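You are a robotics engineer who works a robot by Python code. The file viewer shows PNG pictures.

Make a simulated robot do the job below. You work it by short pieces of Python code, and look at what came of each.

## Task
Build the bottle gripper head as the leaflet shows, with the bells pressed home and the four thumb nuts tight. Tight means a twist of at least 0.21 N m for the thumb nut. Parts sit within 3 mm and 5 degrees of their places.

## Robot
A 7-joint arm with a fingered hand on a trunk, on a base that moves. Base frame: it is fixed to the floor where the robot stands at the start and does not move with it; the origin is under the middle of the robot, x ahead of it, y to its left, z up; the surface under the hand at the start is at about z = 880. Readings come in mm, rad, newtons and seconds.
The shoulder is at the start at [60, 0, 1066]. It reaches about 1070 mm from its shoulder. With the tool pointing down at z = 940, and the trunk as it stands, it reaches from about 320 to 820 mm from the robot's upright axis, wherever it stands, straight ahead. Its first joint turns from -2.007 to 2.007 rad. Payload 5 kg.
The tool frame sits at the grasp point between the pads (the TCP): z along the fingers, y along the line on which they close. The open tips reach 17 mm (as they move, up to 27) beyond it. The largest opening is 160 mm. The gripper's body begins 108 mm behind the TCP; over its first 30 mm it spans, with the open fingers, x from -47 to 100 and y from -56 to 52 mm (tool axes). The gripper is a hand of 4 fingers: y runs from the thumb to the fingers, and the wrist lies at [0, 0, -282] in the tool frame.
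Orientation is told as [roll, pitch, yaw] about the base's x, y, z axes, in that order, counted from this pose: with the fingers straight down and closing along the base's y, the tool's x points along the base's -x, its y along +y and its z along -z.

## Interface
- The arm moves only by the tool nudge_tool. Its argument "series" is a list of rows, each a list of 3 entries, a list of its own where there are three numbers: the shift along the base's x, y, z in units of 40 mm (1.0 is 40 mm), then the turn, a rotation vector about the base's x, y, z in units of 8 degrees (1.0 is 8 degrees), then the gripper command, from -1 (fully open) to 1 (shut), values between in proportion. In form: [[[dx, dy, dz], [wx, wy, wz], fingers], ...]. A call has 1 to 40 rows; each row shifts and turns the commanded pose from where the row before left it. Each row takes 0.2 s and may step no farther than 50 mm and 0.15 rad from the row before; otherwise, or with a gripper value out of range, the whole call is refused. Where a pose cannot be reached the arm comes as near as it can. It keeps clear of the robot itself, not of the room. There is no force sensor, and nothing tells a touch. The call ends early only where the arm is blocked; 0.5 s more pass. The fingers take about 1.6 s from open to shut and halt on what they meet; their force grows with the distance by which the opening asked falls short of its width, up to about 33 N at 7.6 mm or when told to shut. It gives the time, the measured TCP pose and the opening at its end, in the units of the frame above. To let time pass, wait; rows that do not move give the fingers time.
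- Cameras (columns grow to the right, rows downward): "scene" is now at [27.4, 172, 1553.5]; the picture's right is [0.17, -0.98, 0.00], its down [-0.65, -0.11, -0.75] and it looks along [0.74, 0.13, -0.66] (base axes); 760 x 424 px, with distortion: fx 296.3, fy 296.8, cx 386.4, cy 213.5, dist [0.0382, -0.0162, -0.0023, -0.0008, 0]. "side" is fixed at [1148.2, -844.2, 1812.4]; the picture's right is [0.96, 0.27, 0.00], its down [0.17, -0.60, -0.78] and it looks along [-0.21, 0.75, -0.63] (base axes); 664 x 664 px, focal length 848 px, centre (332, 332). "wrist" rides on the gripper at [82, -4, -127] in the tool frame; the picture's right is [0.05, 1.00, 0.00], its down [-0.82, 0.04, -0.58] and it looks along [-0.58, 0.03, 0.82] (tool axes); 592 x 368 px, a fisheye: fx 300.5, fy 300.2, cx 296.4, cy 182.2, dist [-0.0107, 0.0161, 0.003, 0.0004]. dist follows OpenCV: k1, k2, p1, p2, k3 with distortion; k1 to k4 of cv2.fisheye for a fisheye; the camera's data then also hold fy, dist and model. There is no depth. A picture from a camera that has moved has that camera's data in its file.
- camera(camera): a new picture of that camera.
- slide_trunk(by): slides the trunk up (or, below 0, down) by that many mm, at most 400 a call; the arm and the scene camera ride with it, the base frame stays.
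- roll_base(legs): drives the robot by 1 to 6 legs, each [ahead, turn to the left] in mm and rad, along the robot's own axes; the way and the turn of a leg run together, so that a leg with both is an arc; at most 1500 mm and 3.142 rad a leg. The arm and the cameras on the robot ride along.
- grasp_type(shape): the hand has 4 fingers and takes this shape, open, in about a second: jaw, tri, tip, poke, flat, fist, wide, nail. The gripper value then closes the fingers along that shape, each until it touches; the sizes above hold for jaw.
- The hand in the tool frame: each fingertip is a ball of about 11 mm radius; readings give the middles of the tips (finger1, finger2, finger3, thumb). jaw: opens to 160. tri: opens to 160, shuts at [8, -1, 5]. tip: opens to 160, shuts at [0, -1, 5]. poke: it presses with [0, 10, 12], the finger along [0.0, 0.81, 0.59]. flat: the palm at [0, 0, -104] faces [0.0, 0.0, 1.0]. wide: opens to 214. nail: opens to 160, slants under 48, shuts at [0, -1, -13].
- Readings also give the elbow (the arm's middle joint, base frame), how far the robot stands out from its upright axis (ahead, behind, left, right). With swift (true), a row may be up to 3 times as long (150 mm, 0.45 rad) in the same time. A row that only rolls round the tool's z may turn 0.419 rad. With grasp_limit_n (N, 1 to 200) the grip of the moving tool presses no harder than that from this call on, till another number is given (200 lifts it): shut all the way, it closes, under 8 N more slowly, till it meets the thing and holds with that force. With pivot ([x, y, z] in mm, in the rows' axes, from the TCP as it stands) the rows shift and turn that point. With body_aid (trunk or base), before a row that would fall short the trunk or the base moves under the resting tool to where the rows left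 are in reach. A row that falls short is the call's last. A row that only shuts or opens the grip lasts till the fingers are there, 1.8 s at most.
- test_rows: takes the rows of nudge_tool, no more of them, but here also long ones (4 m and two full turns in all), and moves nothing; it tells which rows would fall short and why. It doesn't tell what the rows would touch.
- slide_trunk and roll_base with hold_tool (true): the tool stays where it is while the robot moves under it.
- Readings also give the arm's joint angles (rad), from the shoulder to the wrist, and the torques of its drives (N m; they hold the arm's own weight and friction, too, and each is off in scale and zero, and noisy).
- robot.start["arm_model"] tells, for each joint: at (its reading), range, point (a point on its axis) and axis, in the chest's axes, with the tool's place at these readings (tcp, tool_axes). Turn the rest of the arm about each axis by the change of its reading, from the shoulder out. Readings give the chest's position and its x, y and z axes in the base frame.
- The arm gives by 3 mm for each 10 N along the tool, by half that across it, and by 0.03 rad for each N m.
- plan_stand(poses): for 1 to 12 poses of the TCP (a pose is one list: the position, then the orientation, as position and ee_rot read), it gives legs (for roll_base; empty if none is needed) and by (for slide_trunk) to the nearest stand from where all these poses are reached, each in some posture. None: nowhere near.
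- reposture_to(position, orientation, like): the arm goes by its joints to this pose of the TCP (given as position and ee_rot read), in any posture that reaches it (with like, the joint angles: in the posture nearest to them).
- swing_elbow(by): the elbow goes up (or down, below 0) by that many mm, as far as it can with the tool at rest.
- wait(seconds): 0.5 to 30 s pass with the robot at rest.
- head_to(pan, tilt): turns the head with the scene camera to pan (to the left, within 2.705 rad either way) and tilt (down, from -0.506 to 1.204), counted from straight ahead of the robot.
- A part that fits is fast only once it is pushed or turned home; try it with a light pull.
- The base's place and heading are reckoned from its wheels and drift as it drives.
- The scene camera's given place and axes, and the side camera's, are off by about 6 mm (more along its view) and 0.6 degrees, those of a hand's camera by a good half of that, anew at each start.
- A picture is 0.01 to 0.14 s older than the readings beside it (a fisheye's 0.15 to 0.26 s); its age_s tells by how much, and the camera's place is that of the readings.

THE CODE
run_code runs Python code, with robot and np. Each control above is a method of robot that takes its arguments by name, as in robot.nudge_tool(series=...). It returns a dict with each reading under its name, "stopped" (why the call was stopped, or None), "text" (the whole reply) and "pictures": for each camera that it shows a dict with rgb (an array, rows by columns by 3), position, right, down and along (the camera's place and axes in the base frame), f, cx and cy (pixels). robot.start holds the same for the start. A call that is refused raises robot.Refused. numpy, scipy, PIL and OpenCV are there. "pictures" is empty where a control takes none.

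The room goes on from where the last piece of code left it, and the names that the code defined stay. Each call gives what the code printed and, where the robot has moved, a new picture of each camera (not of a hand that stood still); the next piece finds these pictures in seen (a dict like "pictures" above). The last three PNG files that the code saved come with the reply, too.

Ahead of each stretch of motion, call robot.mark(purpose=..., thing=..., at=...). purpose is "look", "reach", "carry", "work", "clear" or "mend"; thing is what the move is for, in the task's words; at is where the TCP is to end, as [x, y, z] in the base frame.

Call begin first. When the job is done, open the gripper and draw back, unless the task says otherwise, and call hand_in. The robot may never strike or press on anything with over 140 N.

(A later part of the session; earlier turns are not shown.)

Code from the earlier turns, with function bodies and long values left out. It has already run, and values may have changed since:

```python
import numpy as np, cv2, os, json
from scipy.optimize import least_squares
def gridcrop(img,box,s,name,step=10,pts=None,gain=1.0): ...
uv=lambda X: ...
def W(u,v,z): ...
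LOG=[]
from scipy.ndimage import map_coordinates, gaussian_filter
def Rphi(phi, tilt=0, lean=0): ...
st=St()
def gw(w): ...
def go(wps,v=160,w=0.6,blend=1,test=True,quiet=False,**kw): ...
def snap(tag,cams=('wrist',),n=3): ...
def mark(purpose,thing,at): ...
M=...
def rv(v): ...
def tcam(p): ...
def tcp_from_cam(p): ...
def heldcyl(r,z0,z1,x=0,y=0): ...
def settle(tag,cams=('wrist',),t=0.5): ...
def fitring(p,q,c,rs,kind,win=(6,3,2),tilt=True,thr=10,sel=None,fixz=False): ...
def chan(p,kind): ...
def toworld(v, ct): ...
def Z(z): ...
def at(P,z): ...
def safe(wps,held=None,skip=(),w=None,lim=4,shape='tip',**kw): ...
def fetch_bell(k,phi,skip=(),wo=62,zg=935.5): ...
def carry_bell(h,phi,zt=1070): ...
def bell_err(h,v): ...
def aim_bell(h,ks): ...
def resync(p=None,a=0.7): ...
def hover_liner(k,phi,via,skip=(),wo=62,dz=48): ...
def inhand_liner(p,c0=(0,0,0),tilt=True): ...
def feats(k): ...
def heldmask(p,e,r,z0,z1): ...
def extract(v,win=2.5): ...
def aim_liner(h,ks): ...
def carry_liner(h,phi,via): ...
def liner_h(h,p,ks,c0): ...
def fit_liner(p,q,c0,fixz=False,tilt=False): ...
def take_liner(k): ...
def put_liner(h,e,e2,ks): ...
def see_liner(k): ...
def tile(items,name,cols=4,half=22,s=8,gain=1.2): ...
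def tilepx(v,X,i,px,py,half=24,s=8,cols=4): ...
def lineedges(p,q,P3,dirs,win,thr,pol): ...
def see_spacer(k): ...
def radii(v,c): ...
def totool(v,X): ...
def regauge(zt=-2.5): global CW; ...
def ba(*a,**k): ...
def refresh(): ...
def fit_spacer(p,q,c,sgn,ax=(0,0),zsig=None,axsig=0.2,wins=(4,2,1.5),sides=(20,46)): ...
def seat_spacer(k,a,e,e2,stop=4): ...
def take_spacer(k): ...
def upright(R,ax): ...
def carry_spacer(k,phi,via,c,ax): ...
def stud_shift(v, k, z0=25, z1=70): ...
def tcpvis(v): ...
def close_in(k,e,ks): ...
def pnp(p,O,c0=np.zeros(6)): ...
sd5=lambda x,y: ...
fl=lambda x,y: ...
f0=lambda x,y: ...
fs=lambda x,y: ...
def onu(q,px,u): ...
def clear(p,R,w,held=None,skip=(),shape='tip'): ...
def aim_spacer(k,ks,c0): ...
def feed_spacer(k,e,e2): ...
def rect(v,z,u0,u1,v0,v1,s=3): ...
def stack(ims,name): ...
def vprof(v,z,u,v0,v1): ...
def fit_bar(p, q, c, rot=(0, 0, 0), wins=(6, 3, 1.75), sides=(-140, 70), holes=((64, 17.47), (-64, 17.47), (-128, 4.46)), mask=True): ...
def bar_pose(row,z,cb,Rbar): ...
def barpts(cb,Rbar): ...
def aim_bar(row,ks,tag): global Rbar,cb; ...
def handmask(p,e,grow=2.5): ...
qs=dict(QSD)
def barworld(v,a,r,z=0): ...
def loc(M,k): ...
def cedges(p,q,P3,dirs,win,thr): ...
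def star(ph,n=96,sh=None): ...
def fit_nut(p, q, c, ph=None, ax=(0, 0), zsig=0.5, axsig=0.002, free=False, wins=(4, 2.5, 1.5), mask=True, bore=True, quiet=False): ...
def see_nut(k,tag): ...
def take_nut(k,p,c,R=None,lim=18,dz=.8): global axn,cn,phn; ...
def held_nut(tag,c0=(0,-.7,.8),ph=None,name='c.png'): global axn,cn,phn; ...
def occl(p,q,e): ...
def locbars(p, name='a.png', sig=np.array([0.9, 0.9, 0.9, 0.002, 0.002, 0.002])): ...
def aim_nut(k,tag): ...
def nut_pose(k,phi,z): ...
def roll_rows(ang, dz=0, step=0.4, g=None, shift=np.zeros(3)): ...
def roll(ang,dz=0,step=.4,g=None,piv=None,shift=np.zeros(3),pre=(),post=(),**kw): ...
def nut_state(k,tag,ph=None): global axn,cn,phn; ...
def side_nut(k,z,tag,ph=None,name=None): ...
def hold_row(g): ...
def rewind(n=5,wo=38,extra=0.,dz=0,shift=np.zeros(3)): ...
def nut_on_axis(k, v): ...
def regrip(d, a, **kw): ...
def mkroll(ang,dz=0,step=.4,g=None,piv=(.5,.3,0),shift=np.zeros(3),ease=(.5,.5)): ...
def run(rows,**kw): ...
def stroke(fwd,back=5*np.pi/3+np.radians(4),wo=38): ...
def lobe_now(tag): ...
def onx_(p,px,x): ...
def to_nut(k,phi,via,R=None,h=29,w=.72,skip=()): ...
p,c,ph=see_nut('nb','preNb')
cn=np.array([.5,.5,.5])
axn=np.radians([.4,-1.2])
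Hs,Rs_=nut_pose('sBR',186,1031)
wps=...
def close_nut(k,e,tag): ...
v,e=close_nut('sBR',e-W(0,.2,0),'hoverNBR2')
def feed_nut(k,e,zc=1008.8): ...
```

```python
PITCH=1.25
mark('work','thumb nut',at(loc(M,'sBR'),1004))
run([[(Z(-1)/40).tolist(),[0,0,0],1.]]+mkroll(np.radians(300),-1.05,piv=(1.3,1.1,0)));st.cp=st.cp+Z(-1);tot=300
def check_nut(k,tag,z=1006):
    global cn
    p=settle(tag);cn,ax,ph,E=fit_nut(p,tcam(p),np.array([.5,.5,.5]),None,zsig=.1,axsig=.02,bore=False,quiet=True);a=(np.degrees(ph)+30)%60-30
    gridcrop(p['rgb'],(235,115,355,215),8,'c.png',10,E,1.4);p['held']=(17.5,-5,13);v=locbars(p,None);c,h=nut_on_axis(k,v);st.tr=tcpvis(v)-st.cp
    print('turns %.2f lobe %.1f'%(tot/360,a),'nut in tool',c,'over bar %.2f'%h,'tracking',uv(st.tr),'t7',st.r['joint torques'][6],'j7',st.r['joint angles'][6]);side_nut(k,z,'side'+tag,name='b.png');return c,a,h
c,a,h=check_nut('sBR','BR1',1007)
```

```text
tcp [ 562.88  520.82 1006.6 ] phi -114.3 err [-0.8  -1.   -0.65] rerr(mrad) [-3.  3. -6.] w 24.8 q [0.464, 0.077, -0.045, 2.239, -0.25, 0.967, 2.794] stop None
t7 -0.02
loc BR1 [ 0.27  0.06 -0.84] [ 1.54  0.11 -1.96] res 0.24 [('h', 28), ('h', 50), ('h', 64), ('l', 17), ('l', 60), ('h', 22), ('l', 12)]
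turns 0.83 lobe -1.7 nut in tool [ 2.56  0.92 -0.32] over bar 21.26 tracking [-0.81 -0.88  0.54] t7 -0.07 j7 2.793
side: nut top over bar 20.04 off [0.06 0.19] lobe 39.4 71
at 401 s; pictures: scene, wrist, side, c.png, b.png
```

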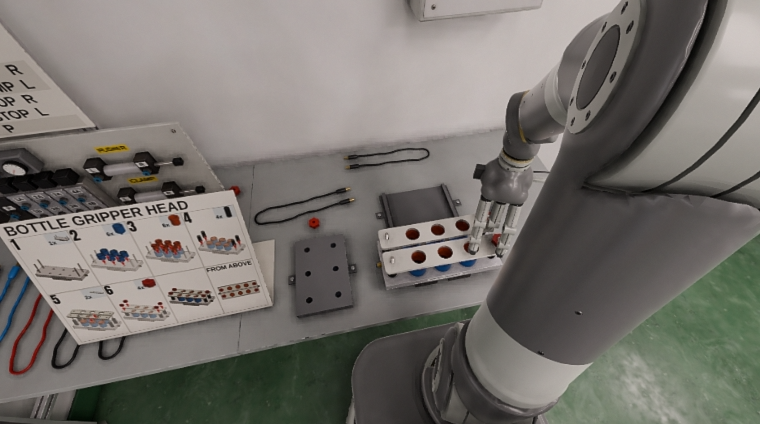

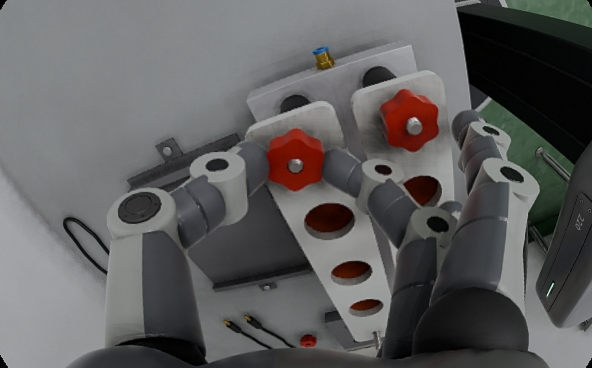

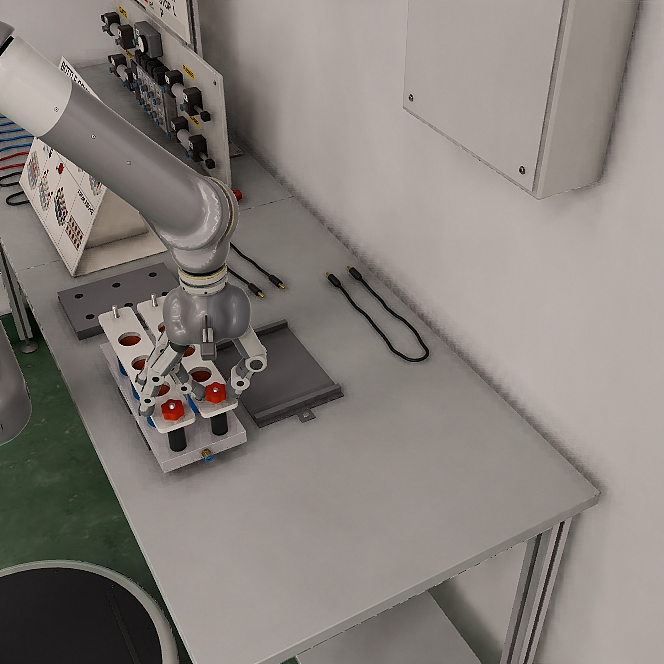

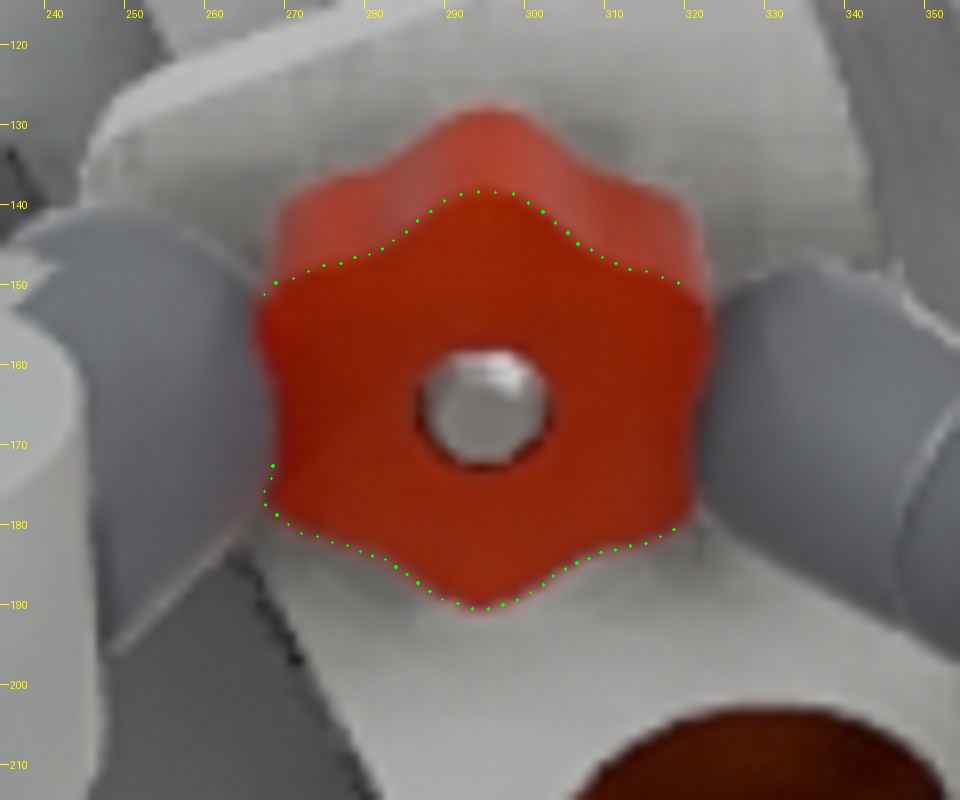

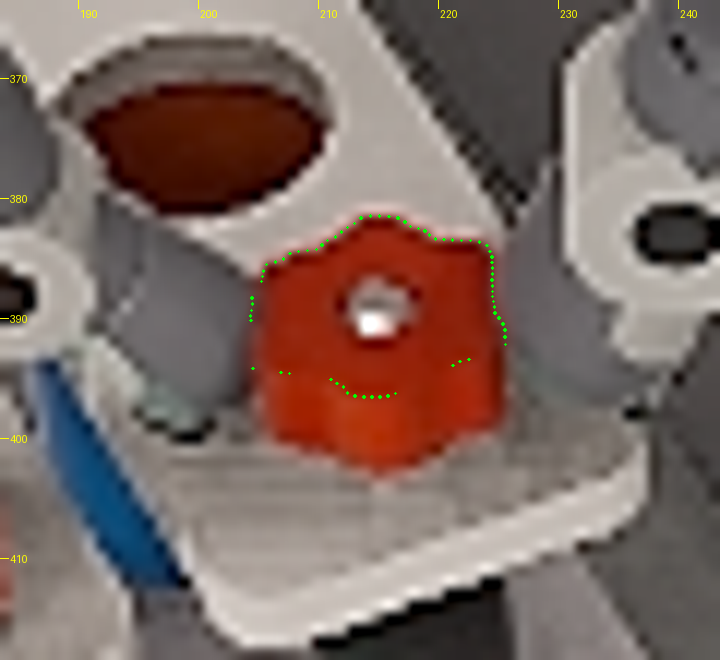

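```python
def stroke2(k,ztop,fwd,back=300,lift=7,wo=38,off=W(0,.5,0),lim=None):
    # open, wind back over the lobes (raised by lift), shut, turn forward; angles in degrees
    global tot
    P0=st.cp.copy();rows=[hold_row(gw(wo))];rb=mkroll(-np.radians(back),g=gw(wo));n=len(rb)
    P1=at(loc(M,k)-st.cR@np.array([.5,.3,0])+off,ztop+.6);d=P1-st.cp
    prof=np.r_[0,np.minimum(1,np.minimum(np.arange(1,n+1)/1.5,np.arange(n-1,-1,-1)/2.))]*lift
    for i,r in enumerate(rb): r[0]=(np.array(r[0])+(d/n+Z(prof[i+1]-prof[i]))/40).tolist()
    st.cp=P1;rows+=rb+[hold_row(1)]+mkroll(np.radians(fwd),-PITCH*fwd/360,g=1);tot+=fwd-(back-60*round(back/60))
    return run(rows,**({} if lim is None else dict(grasp_limit_n=lim)))
stroke2('sBR',1006.9,302,302)
c,a,h=check_nut('sBR','BR2',1005)
assert st.r['joint torques'][6]<.05 and abs(a)<10
stroke2('sBR',1005.85,302,302)
c,a,h=check_nut('sBR','BR3',1004)
```

```text
Traceback (most recent call last):
  File "code121", line 10, in <module>
    stroke2('sBR',1006.9,302,302)
    ~~~~~~~^^^^^^^^^^^^^^^^^^^^^^
  File "code121", line 9, in stroke2
    return run(rows,**({} if lim is None else dict(grasp_limit_n=lim)))
  File "code108", line 7, in run
    r=robot.nudge_tool(series=rows,**kw);upd(r);status();print('t7',r['joint torques'][6]);return r
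Refused: row 2 steps farther than a row can; nothing moved
at 401 s; pictures: scene, wrist, side
```

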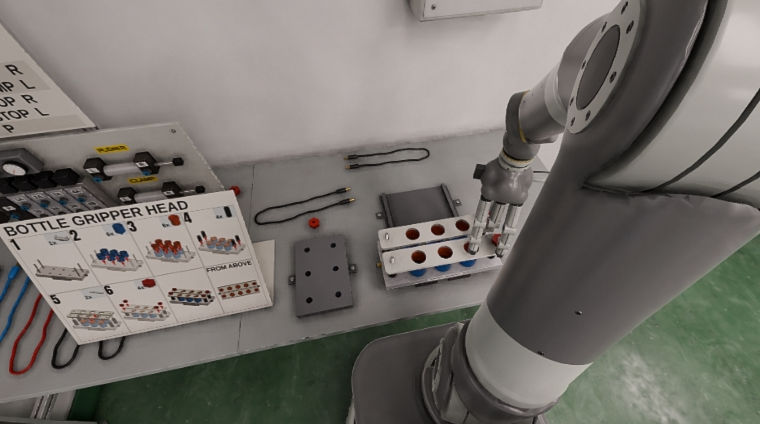

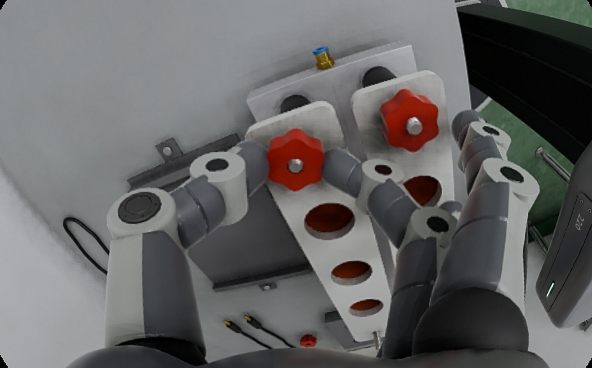

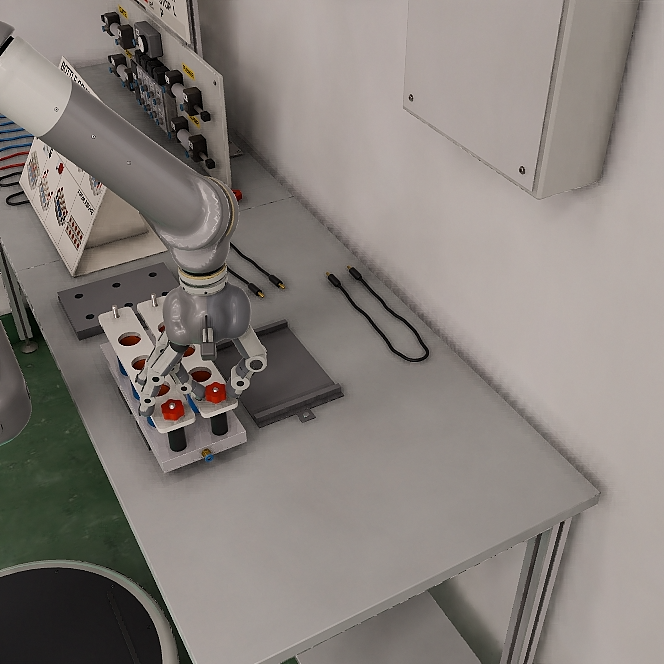

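```python
L=[x for x in LOG if x['tag']=='BR1'][-1];st.cp,st.cR,st.g=L['cp'].copy(),L['cR'].copy(),1.;tot=300
def stroke2(k,ztop,fwd,back=300,lift=7,wo=38,off=W(0,.5,0),lim=None):
    # open, wind back over the lobes (raised by lift), shut, turn forward; angles in degrees
    global tot
    keep=(st.cp.copy(),st.cR.copy(),st.g);g=gw(wo);ax=st.cR[:,2];a0=.14
    def slow(d,a):
        st.cp=st.cp+d;st.cR=rv(ax*a)@st.cR;return [(d/40).tolist(),(ax*np.degrees(a)/8).tolist(),g]
    T=lambda:at(loc(M,k)-st.cR@np.array([.5,.3,0])+off,ztop+.6)
    rows=[hold_row(g),slow(T()+Z(lift)-st.cp,-a0)]+mkroll(-np.radians(back)+2*a0,g=g,ease=(.75,.75))
    rows+=[slow(T()-st.cp,-a0),hold_row(1)]+mkroll(np.radians(fwd),-PITCH*fwd/360,g=1)
    try: r=run(rows,**({} if lim is None else dict(grasp_limit_n=lim)))
    except robot.Refused: st.cp,st.cR,st.g=keep;raise
    tot+=fwd-(back-60*round(back/60));return r
stroke2('sBR',1006.9,302,302)
c,a,h=check_nut('sBR','BR2',1005)
assert st.r['joint torques'][6]<.05 and abs(a)<10
stroke2('sBR',1005.85,302,302)
c,a,h=check_nut('sBR','BR3',1004)
```

```text
tcp [ 566.48  518.51 1007.9 ] phi -114.2 err [ 1.97 -1.34  1.45] rerr(mrad) [ 1. -6. -4.] w 25.1 q [0.305, 0.07, -0.211, 2.244, -0.241, 0.96, 2.784] stop None
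t7 -0.05
loc BR2 [-0.49  0.44  0.92] [ 1.18 -0.64 -1.68] res 0.23 [('h', 28), ('h', 49), ('h', 64), ('l', 19), ('l', 59), ('h', 15), ('l', 9), ('l', 6)]
turns 1.67 lobe -0.1 nut in tool [-1.26  0.54  1.71] over bar 20.33 tracking [ 1.66 -0.88  1.45] t7 -0.08 j7 2.782
side: nut top over bar 18.64 off [-0.21 -0.64] lobe 33.2 67
tcp [ 567.37  516.98 1006.6 ] phi -114.5 err [ 2.86 -2.87  1.2 ] rerr(mrad) [ 4. -5. -9.] w 24.6 q [0.349, 0.07, -0.171, 2.25, -0.241, 0.953, 2.787] stop None
t7 0.03
loc BR3 [-1.12  1.33  0.03] [ 0.37  1.61 -5.9 ] res 0.31 [('h', 28), ('h', 49), ('h', 64), ('l', 21), ('l', 59), ('h', 14), ('l', 8), ('l', 8)]
turns 2.50 lobe 1.8 nut in tool [-1.89  0.34  0.96] over bar 19.23 tracking [ 2.13 -1.39  0.63] t7 -0.01 j7 2.786
side: nut top over bar 17.16 off [-0.19 -0.58] lobe 32.1 71
at 420 s; pictures: scene, wrist, side, c.png, b.png
```

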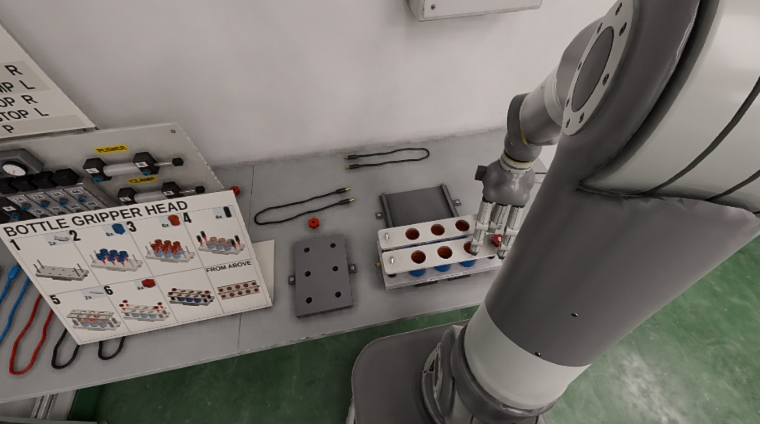

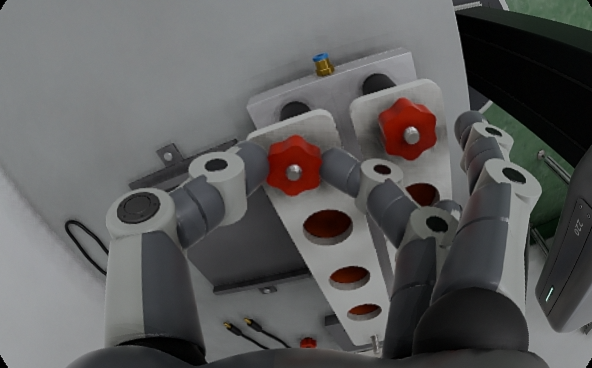

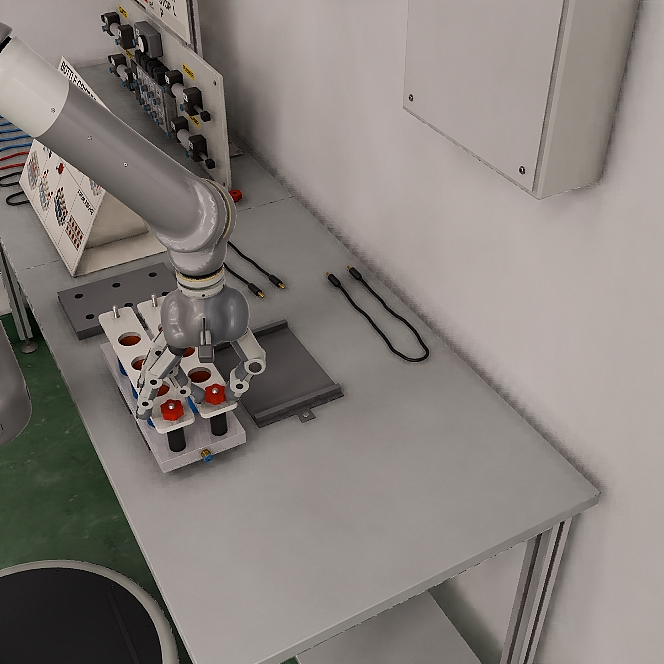

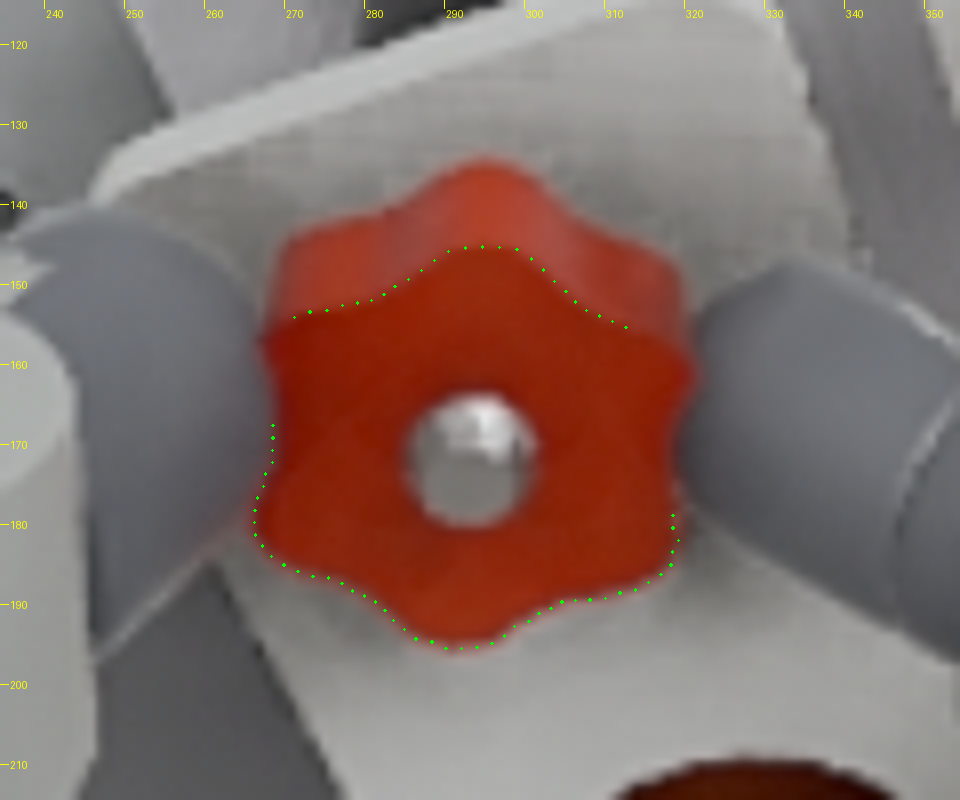

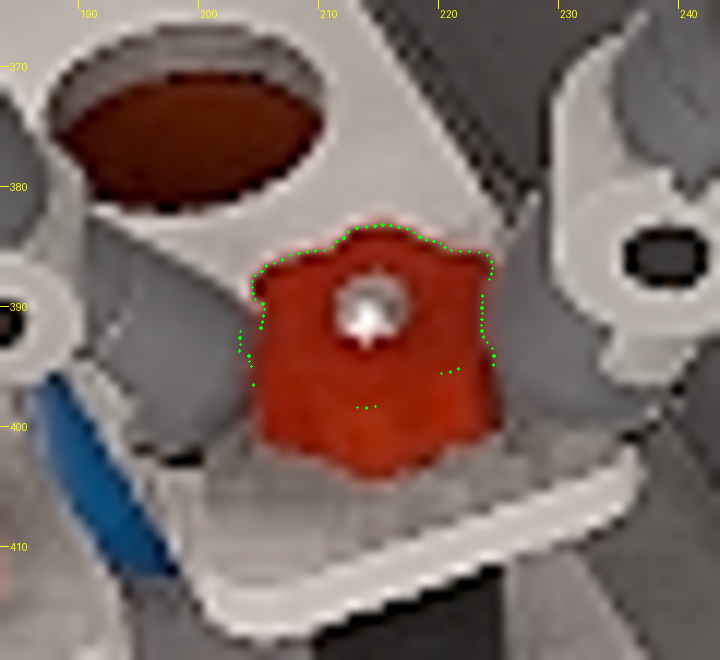

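```python
def side_track(tags,pts,half=9):
    S_={x['tag']:x for x in LOG if x['cam']=='side'};ref=chan(S_[tags[0]],'Y')
    for t in tags[1:]:
        im=chan(S_[t],'Y');out=[]
        for x0,y0 in pts:
            yy,xx=np.mgrid[y0-half:y0+half+1,x0-half:x0+half+1].astype(float);a=ref[y0-half:y0+half+1,x0-half:x0+half+1]
            def f(d):
                b=map_coordinates(im,[yy+d[1],xx+d[0]],order=1);return (b*d[2]+d[3]-a).ravel()
            so=least_squares(f,[.1,.1,1,0],loss='soft_l1',f_scale=5);out.append(np.round(so.x[:2],2))
        print(t,*out)
print([x['tag'] for x in LOG if x['cam']=='side'][-22:])
side_track(['sideBarB2','sideT2','sideT3','sideT5','sideT7','sideDoneFR','sideBR1','sideBR2','sideBR3'],[(165,467),(242,435),(207,456),(103,346),(306,415),(70,298)])
sd=LOG[-1];gridcrop(sd['rgb'],(90,290,260,480),6,'a.png',10,None,1.2)
```

```text
['gripR3', 'hoverF3', 's', 'sideBar', 'sideBar2', 'sideBarF', 'sideBarF2', 'sideBarB', 'sideBarB2', 'sideNa', 'sideT2', 'sideB1', 'sideT3', 'sideT4', 'sideT5', 'sideT6', 'sideT7', 'sideT8', 'sideDoneFR', 'sideBR1', 'sideBR2', 'sideBR3']
sideT2 [0.1  0.05] [0.01 0.04] [0.08 0.05] [0.1 0.1] [0.05 0.01] [0.07 0.03]
sideT3 [0.1 0.1] [0.04 0.06] [0.07 0.07] [0.09 0.08] [0.04 0.  ] [0.08 0.02]
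sideT5 [0.07 0.07] [-0.02  0.06] [0.07 0.08] [0.04 0.1 ] [0.04 0.  ] [0.08 0.03]
sideT7 [0.09 0.1 ] [0.02 0.07] [0.01 0.09] [0.08 0.09] [0.04 0.03] [0.07 0.01]
sideDoneFR [0.07 0.09] [0.02 0.06] [0.03 0.08] [0.17 0.07] [0.09 0.23] [0.08 0.02]
sideBR1 [0.06 0.06] [0.01 0.09] [0.09 0.1 ] [0.13 0.1 ] [ 0.09 -0.  ] [0.06 0.02]
sideBR2 [0.09 0.1 ] [-0.07  0.07] [0.08 0.04] [0.12 0.1 ] [0.07 0.06] [0.05 0.02]
sideBR3 [-0.79  0.14] [-0.53  0.43] [-0.32  0.26] [0.32 0.07] [0.07 0.  ] [0.02 0.01]
at 420 s; pictures: a.png
```

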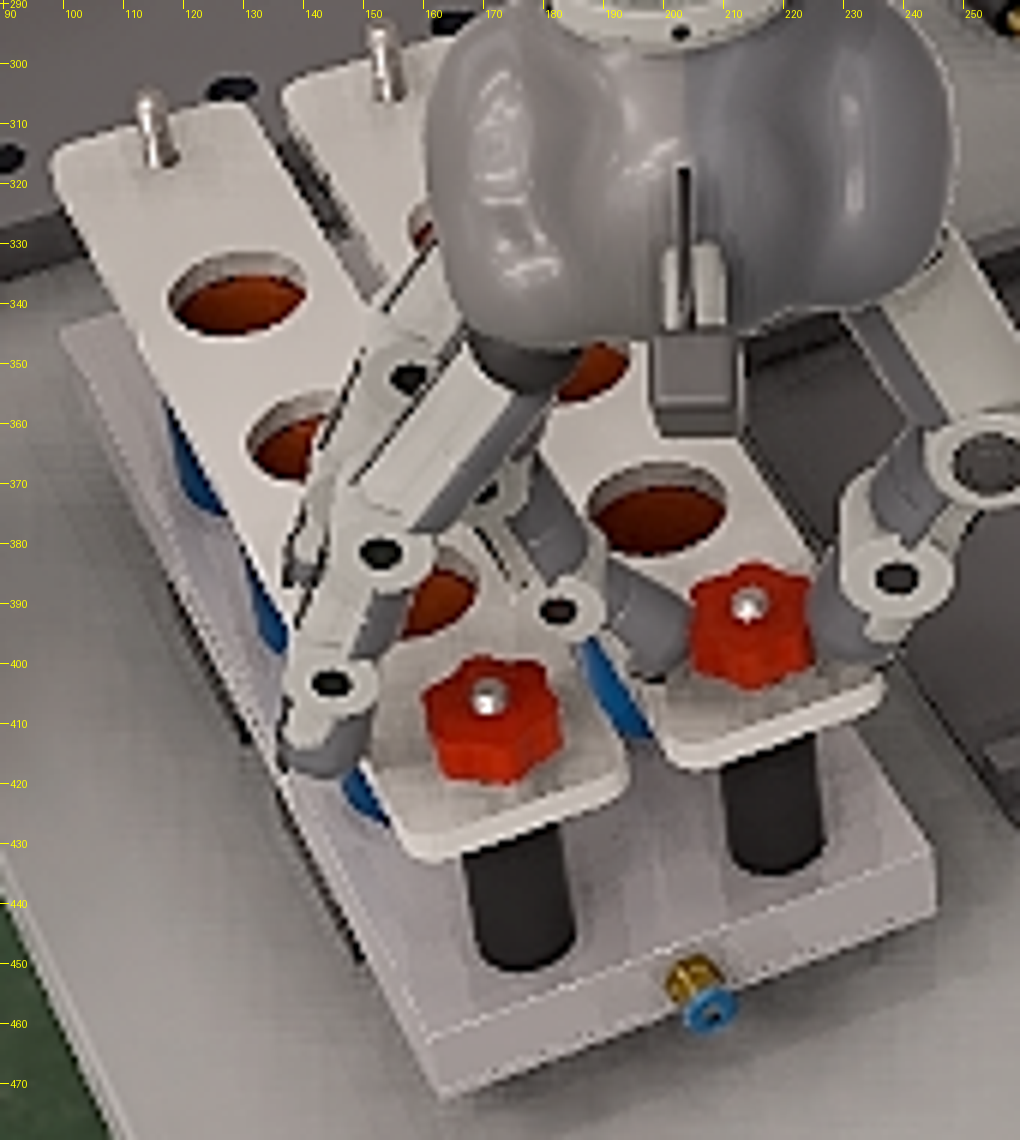

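```python
def wind(k,ztop,back=300,lift=7,wo=38,off=W(0,.3,0)):
    keep=(st.cp.copy(),st.cR.copy(),st.g);g=gw(wo);ax=st.cR[:,2];a0=.14
    def slow(d,a):
        st.cp=st.cp+d;st.cR=rv(ax*a)@st.cR;return [(d/40).tolist(),(ax*np.degrees(a)/8).tolist(),g]
    T=lambda:at(loc(M,k)-st.cR@np.array([.3,.2,0])+off,ztop+.6)
    rows=[hold_row(g),slow(T()+Z(lift)-st.cp,-a0)]+mkroll(-np.radians(back)+2*a0,g=g,ease=(.75,.75),piv=(.3,.2,0))
    rows+=[slow(T()-st.cp,-a0)]
    try: return run(rows)
    except robot.Refused: st.cp,st.cR,st.g=keep;raise
def free_nut(k,ztop,tag):
    global cn
    p=settle(tag);tp,Rt=tcp_from_cam(p);p['held']=(19,-5,14);v=locbars(p);zc=totool(v,at(loc(M,k),ztop))[2]
    cn,ax,ph,E=fit_nut(p,tcam(p),np.array([.5,0,zc]),None,zsig=.05,axsig=.01,bore=False,quiet=True);a=(np.degrees(ph)+30)%60-30
    gridcrop(p['rgb'],(235,115,355,215),8,'c.png',10,E,1.4);st.tr=tcpvis(v)-st.cp
    print('nut in tool',cn,'stud in tool',totool(v,at(loc(M,k),ztop)),'lobe %.1f'%a,'tracking',uv(st.tr),'by readings',uv(tp-st.cp));return a
wind('sBR',1005.0)
a=free_nut('sBR',1005.0,'BR3b')
snap('sideBR3b',('side',),n=8)
side_track(['sideBR1','sideBR3','sideBR3b'],[(165,467),(242,435),(207,456),(103,346),(114,312),(306,415),(70,298)])
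```

```text
tcp [ 565.04  516.99 1005.4 ] phi -173.5 err [ 0.06 -2.52 -0.2 ] rerr(mrad) [ 1. -4.  9.] w 37.4 q [0.508, 0.07, -0.007, 2.25, -0.257, 0.956, -2.454] stop None
t7 -0.04
loc BR3b [-0.07  1.82 -0.59] [-5.51  3.74 -7.16] res 0.24 [('h', 30), ('h', 34), ('l', 47), ('l', 10), ('h', 55), ('h', 68), ('h', 69), ('l', 38), ('l', 46)]
nut in tool [-1.36  0.59  1.39] stud in tool [-1.26  0.62  1.38] lobe 2.7 tracking [ 0.54 -1.79  0.77] by readings [ 1.31 -3.55 -1.24]
sideBR3 [-0.87  0.21] [-0.26  0.5 ] [-0.32  0.2 ] [0.15 0.09] [0.1  0.09] [0.09 0.09] [0.04 0.01]
sideBR3b [0.09 0.1 ] [0.04 0.26] [0.06 0.13] [0.13 0.08] [ 0.18 -0.01] [0.03 0.04] [ 0.04 -0.01]
at 425 s; pictures: scene, wrist, side, a.png, c.png
```

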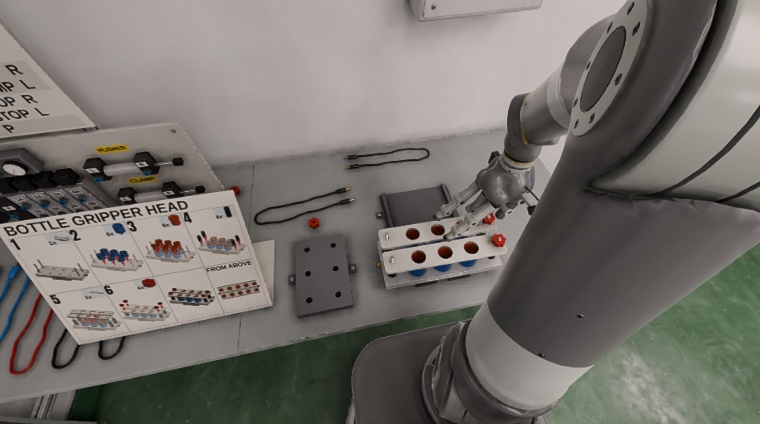

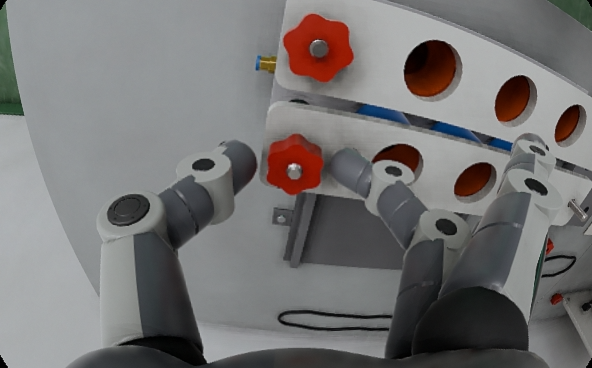

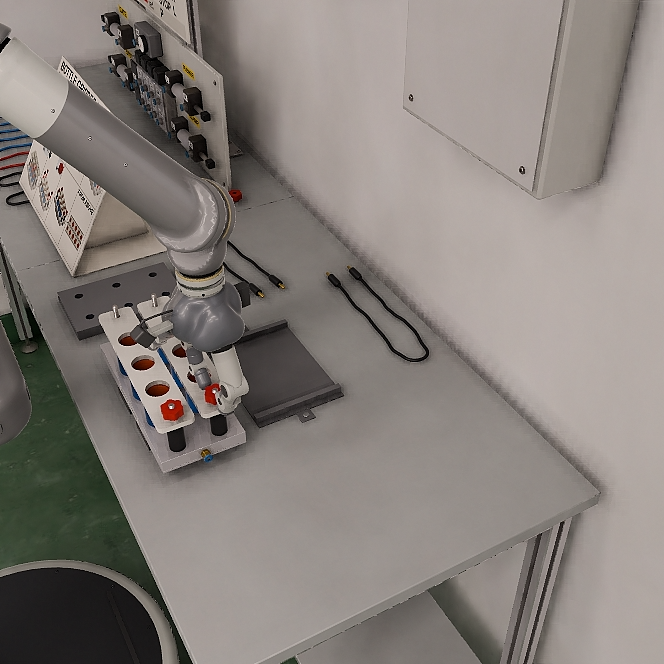

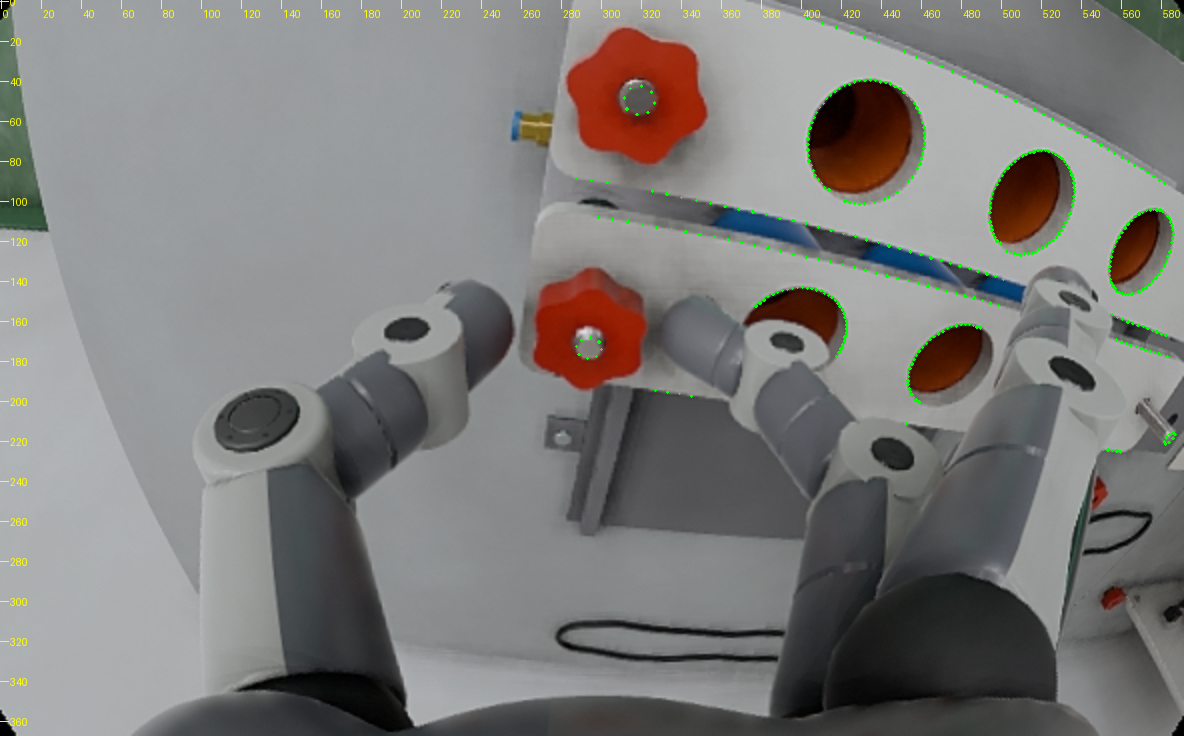

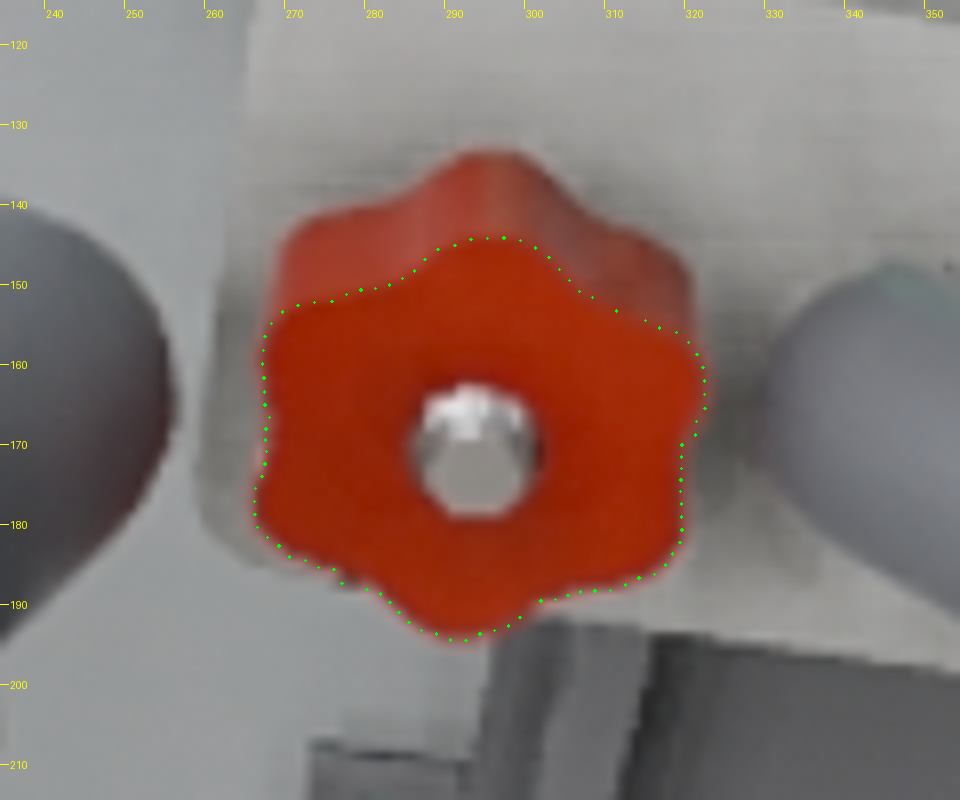

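```python
def side_track(tags,pts,half=9):
    S_={x['tag']:x for x in LOG if x['cam']=='side'};G_=lambda t:gaussian_filter(chan(S_[t],'Y').astype(float),1.0);ref=G_(tags[0]);res={}
    for t in tags[1:]:
        im=G_(t);out=[]
        for x0,y0 in pts:
            yy,xx=np.mgrid[-half:half+1,-half:half+1].astype(float);a=ref[y0-half:y0+half+1,x0-half:x0+half+1];sub=im[y0-half-6:y0+half+7,x0-half-6:x0+half+7]
            f=lambda d:(map_coordinates(sub,[yy+half+6+d[1]-5,xx+half+6+d[0]-5],order=3,mode='nearest')*d[2]+d[3]-a).ravel()
            so=least_squares(f,[5,5,1,0.],loss='soft_l1',f_scale=5,diff_step=1e-3,x_scale=[1,1,.1,10]);out.append(np.round(so.x[:2]-5,2))
        print(t,*out);res[t]=np.array(out)
    return res
PX=[(165,467),(242,435),(207,456),(103,346),(114,312),(128,339),(306,415),(70,298)]
side_track(['sideBarB2','sideT3','sideT7','sideDoneFR','sideBR1','sideBR2','sideBR3','sideBR3b'],PX)
for t in('sideDoneFR','sideBR3b'):
    sd=[x for x in LOG if x['tag']==t][0];print(t,[uv(fitring(sd,qs,loc(M,k),[(17.47,1)],'Y',win=(2.5,1.5),tilt=False,fixz=True,thr=6)[0]-loc(M,k))[:2] for k in('b1','b2','b3','a1')])
```

```text
sideT3 [ 0.18 -0.02] [-0.06 -0.02] [-0.02  0.05] [-0.42 -0.57] [ 0.22 -0.14] [ 4.14 -4.36] [0.05 0.06] [0.05 0.03]
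sideT7 [0.12 0.03] [-0.07 -0.  ] [-0.07  0.05] [-0.21 -0.31] [ 0.29 -0.2 ] [ 5.71 -1.76] [0.08 0.05] [0.02 0.03]
sideDoneFR [-0.15  0.04] [-0.13 -0.03] [-0.07  0.09] [ 0.25 -0.14] [ 0.24 -0.06] [ 0.39 -0.01] [-11.14  -0.57] [0.18 0.08]
sideBR1 [-0.08  0.01] [-0.08  0.04] [-0.12  0.09] [ 0.12 -0.27] [ 0.17 -0.03] [ 0.36 -0.08] [0.08 0.07] [0.01 0.01]
sideBR2 [-0.09  0.01] [-0.14  0.09] [-0.18  0.11] [ 0.3  -0.23] [ 0.14 -0.02] [ 0.36 -0.08] [0.07 0.08] [0.05 0.01]
sideBR3 [-0.82  0.29] [-0.68  0.5 ] [-0.74  0.52] [ 0.44 -0.28] [ 0.39 -0.08] [ 0.37 -0.07] [0.08 0.07] [0.05 0.01]
sideBR3b [-0.8  0.3] [-0.69  0.51] [-0.72  0.51] [ 0.29 -0.32] [ 0.39 -0.09] [ 0.24 -0.02] [0.08 0.03] [0.05 0.01]
sideDoneFR [array([-0.36,  0.33]), array([-0.16,  0.22]), array([0.1 , 0.07]), array([0.55, 0.04])]
sideBR3b [array([-0.5 ,  0.44]), array([-0.13, -0.11]), array([ 0.24, -0.58]), array([-2.03,  0.07])]
at 425 s; pictures: none, as the robot has not moved
```

```python
def move_plate(du,dv,da):
    for k in 'pab':
        a,b=M[k+'u']-M['pu'] if k!='p' else 0,M[k+'v']-M['pv'] if k!='p' else 0
        if k!='p': M[k+'u']+=du-da/1000*b;M[k+'v']+=dv+da/1000*a;M[k+'a']+=da
    M['pu']+=du;M['pv']+=dv;M['pa']+=da
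move_plate(.3,-.33,-5.0)
v=locbars([x for x in LOG if x['tag']=='BR3b'][-1],None);st.tr=tcpvis(v)-st.cp;print(uv(st.tr))
def screw(fwd,lim=8,sys=W(.5,-.9,0),step=.4):
    global tot
    d=st.tr-sys;d[2]=0;d*=min(1,1.6/max(np.linalg.norm(d),1e-6))
    rows=[hold_row(1),[(d*.5/40).tolist(),(st.cR[:,2]*np.degrees(.1)/8).tolist(),1.]];st.cp=st.cp+d*.5;st.cR=rv(st.cR[:,2]*.1)@st.cR
    rows+=mkroll(np.radians(fwd)-.1,-PITCH*fwd/360,g=1,piv=(cn[0],.5*cn[1]+.25,0),shift=d*.5,ease=(.7,.5),step=step);tot+=fwd
    return run(rows,grasp_limit_n=lim)
screw(300)
c,a,h=check_nut('sBR','BR4',1003.5)
side_track(['sideBR3b','sideBR4'],PX);
```

```text
loc BR3b [-0.02  1.1  -1.08] [-4.91  1.44 -3.27] res 0.24 [('h', 30), ('h', 34), ('l', 47), ('l', 10), ('h', 55), ('h', 68), ('h', 69), ('l', 38), ('l', 46)]
[ 0.97 -2.69  0.69]
tcp [ 565.51  517.78 1004.3 ] phi -113.9 err [-0.79 -1.48 -0.26] rerr(mrad) [-2.  1.  1.] w 24.7 q [0.222, 0.079, -0.304, 2.248, -0.223, 0.955, 2.759] stop None
t7 0.05
loc BR4 [0.15 1.43 0.72] [-0.32  1.76 -2.77] res 0.26 [('h', 30), ('h', 50), ('h', 65), ('l', 24), ('l', 58), ('h', 14), ('l', 8), ('l', 8)]
turns 3.33 lobe -16.9 nut in tool [-0.26 -0.04  0.3 ] over bar 18.65 tracking [-0.8  -1.36  0.23] t7 -0.01 j7 2.756
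side: nut top over bar 17.08 off [0.08 0.23] lobe 53.2 78
sideBR4 [-0.03 -0.03] [ 0.01 -0.01] [-0.06  0.01] [0.05 0.09] [0.01 0.01] [-0.05  0.02] [0.01 0.04] [-0.03 -0.02]
at 430 s; pictures: scene, wrist, side, c.png, b.png
```

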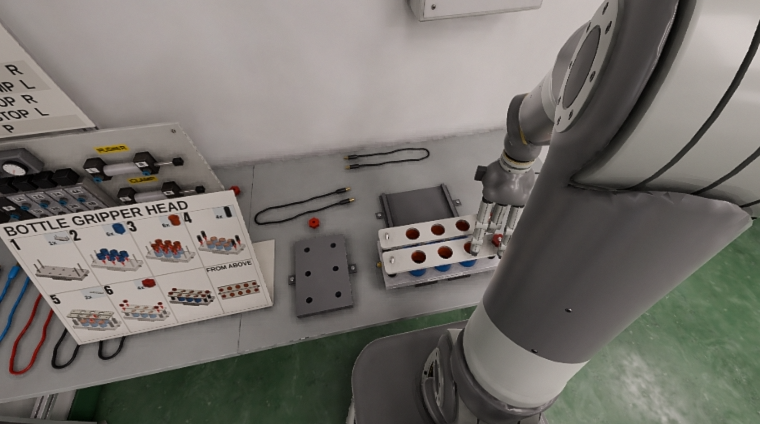

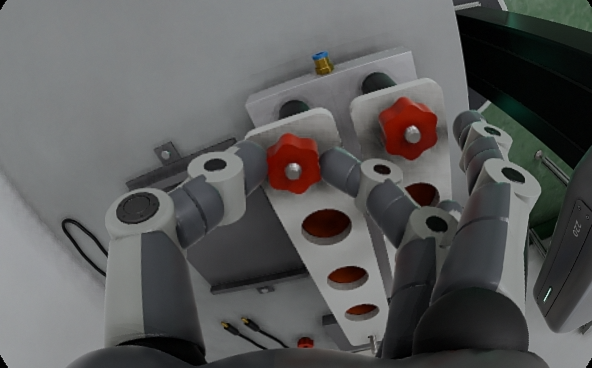

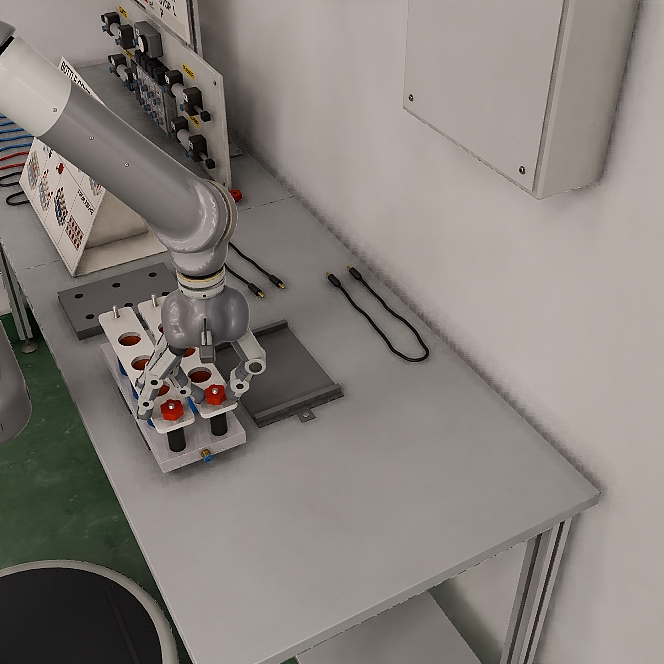

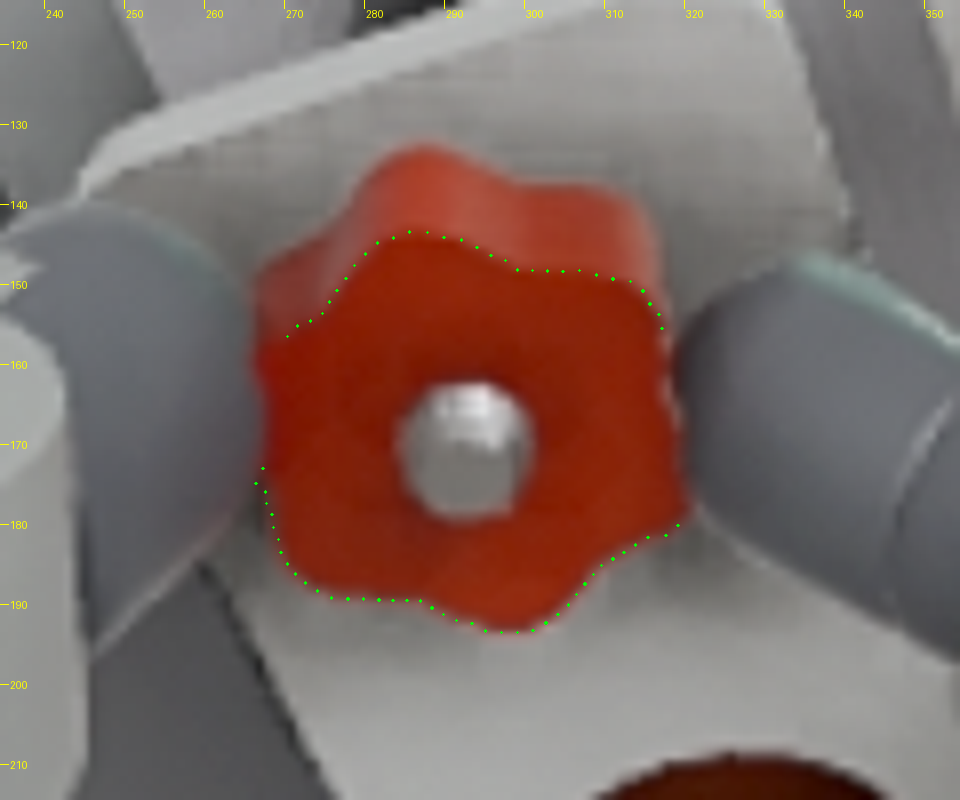

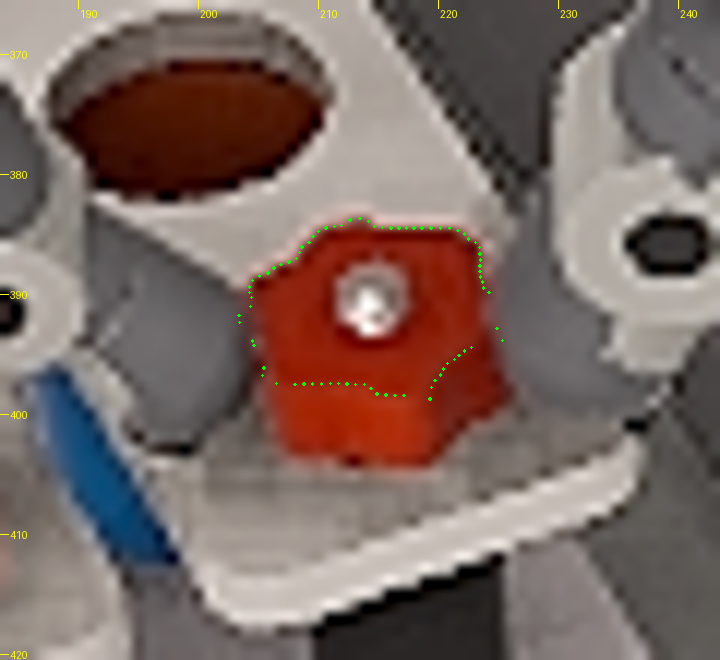

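```python
tot-=19.6
wind('sBR',1004.3,back=257,off=W(-.3,1.,0))
a=free_nut('sBR',1004.3,'BR4b')
def tighten(first,stepdeg=30,goal=.24):
    global tot
    r=screw(first,lim=30,step=.25)
    for i in range(9):
        t=r['joint torques'][6];print('turns %.2f'%(tot/360),'t7',t)
        if t>goal or r['joint angles'][6]>2.55: break
        d=stepdeg if t<.08 else 22
        r=run(mkroll(np.radians(d),-PITCH*d/360*(t<.08),step=.2,piv=(cn[0],.5*cn[1]+.25,0)));tot+=d
tighten(50)
c,a,h=check_nut('sBR','BR5',1003);side_track(['sideBR3b','sideBR5'],PX);
```

```text
tcp [ 564.35  516.4  1005.7 ] phi 143.1 err [-0.94 -2.61  0.8 ] rerr(mrad) [-8.  2.  2.] w 36.1 q [0.386, 0.077, -0.133, 2.244, -0.244, 0.965, -1.712] stop None
t7 -0.1
loc BR4b [0.02 0.29 0.87] [ 1.78  2.3  -4.58] res 0.26 [('h', 41), ('h', 72), ('h', 72), ('l', 29), ('l', 42), ('h', 17), ('l', 6), ('l', 21)]
nut in tool [-0.97  0.47  1.02] stud in tool [-1.39 -0.06  1.01] lobe -0.4 tracking [-0.93 -2.15  0.42] by readings [-0.93 -2.77  1.12]
tcp [ 563.32  517.79 1004.3 ] phi 93.2 err [-0.12 -0.68 -0.43] rerr(mrad) [2. 4. 4.] w 25.1 q [0.342, 0.072, -0.178, 2.251, -0.229, 0.953, -0.85] stop None
t7 0.25
turns 3.42 t7 0.25
loc BR5 [-0.15  0.46  0.11] [-0.63  2.54 -5.89] res 0.26 [('h', 66), ('l', 13), ('l', 15), ('h', 63), ('l', 19), ('l', 18)]
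turns 3.42 lobe -15.7 nut in tool [-2.21  0.99  1.7 ] over bar 17.12 tracking [-0.4  -1.1  -0.06] t7 0.18 j7 -0.852
side: nut top over bar 16.70 off [0.02 0.07] lobe 15.7 76
sideBR5 [-0.03  0.  ] [0.01 0.09] [-0.03  0.01] [0.   0.02] [0.02 0.01] [-0.08  0.  ] [-0.02  0.03] [-0.02 -0.  ]
at 437 s; pictures: scene, wrist, side, a.png, c.png, b.png
```

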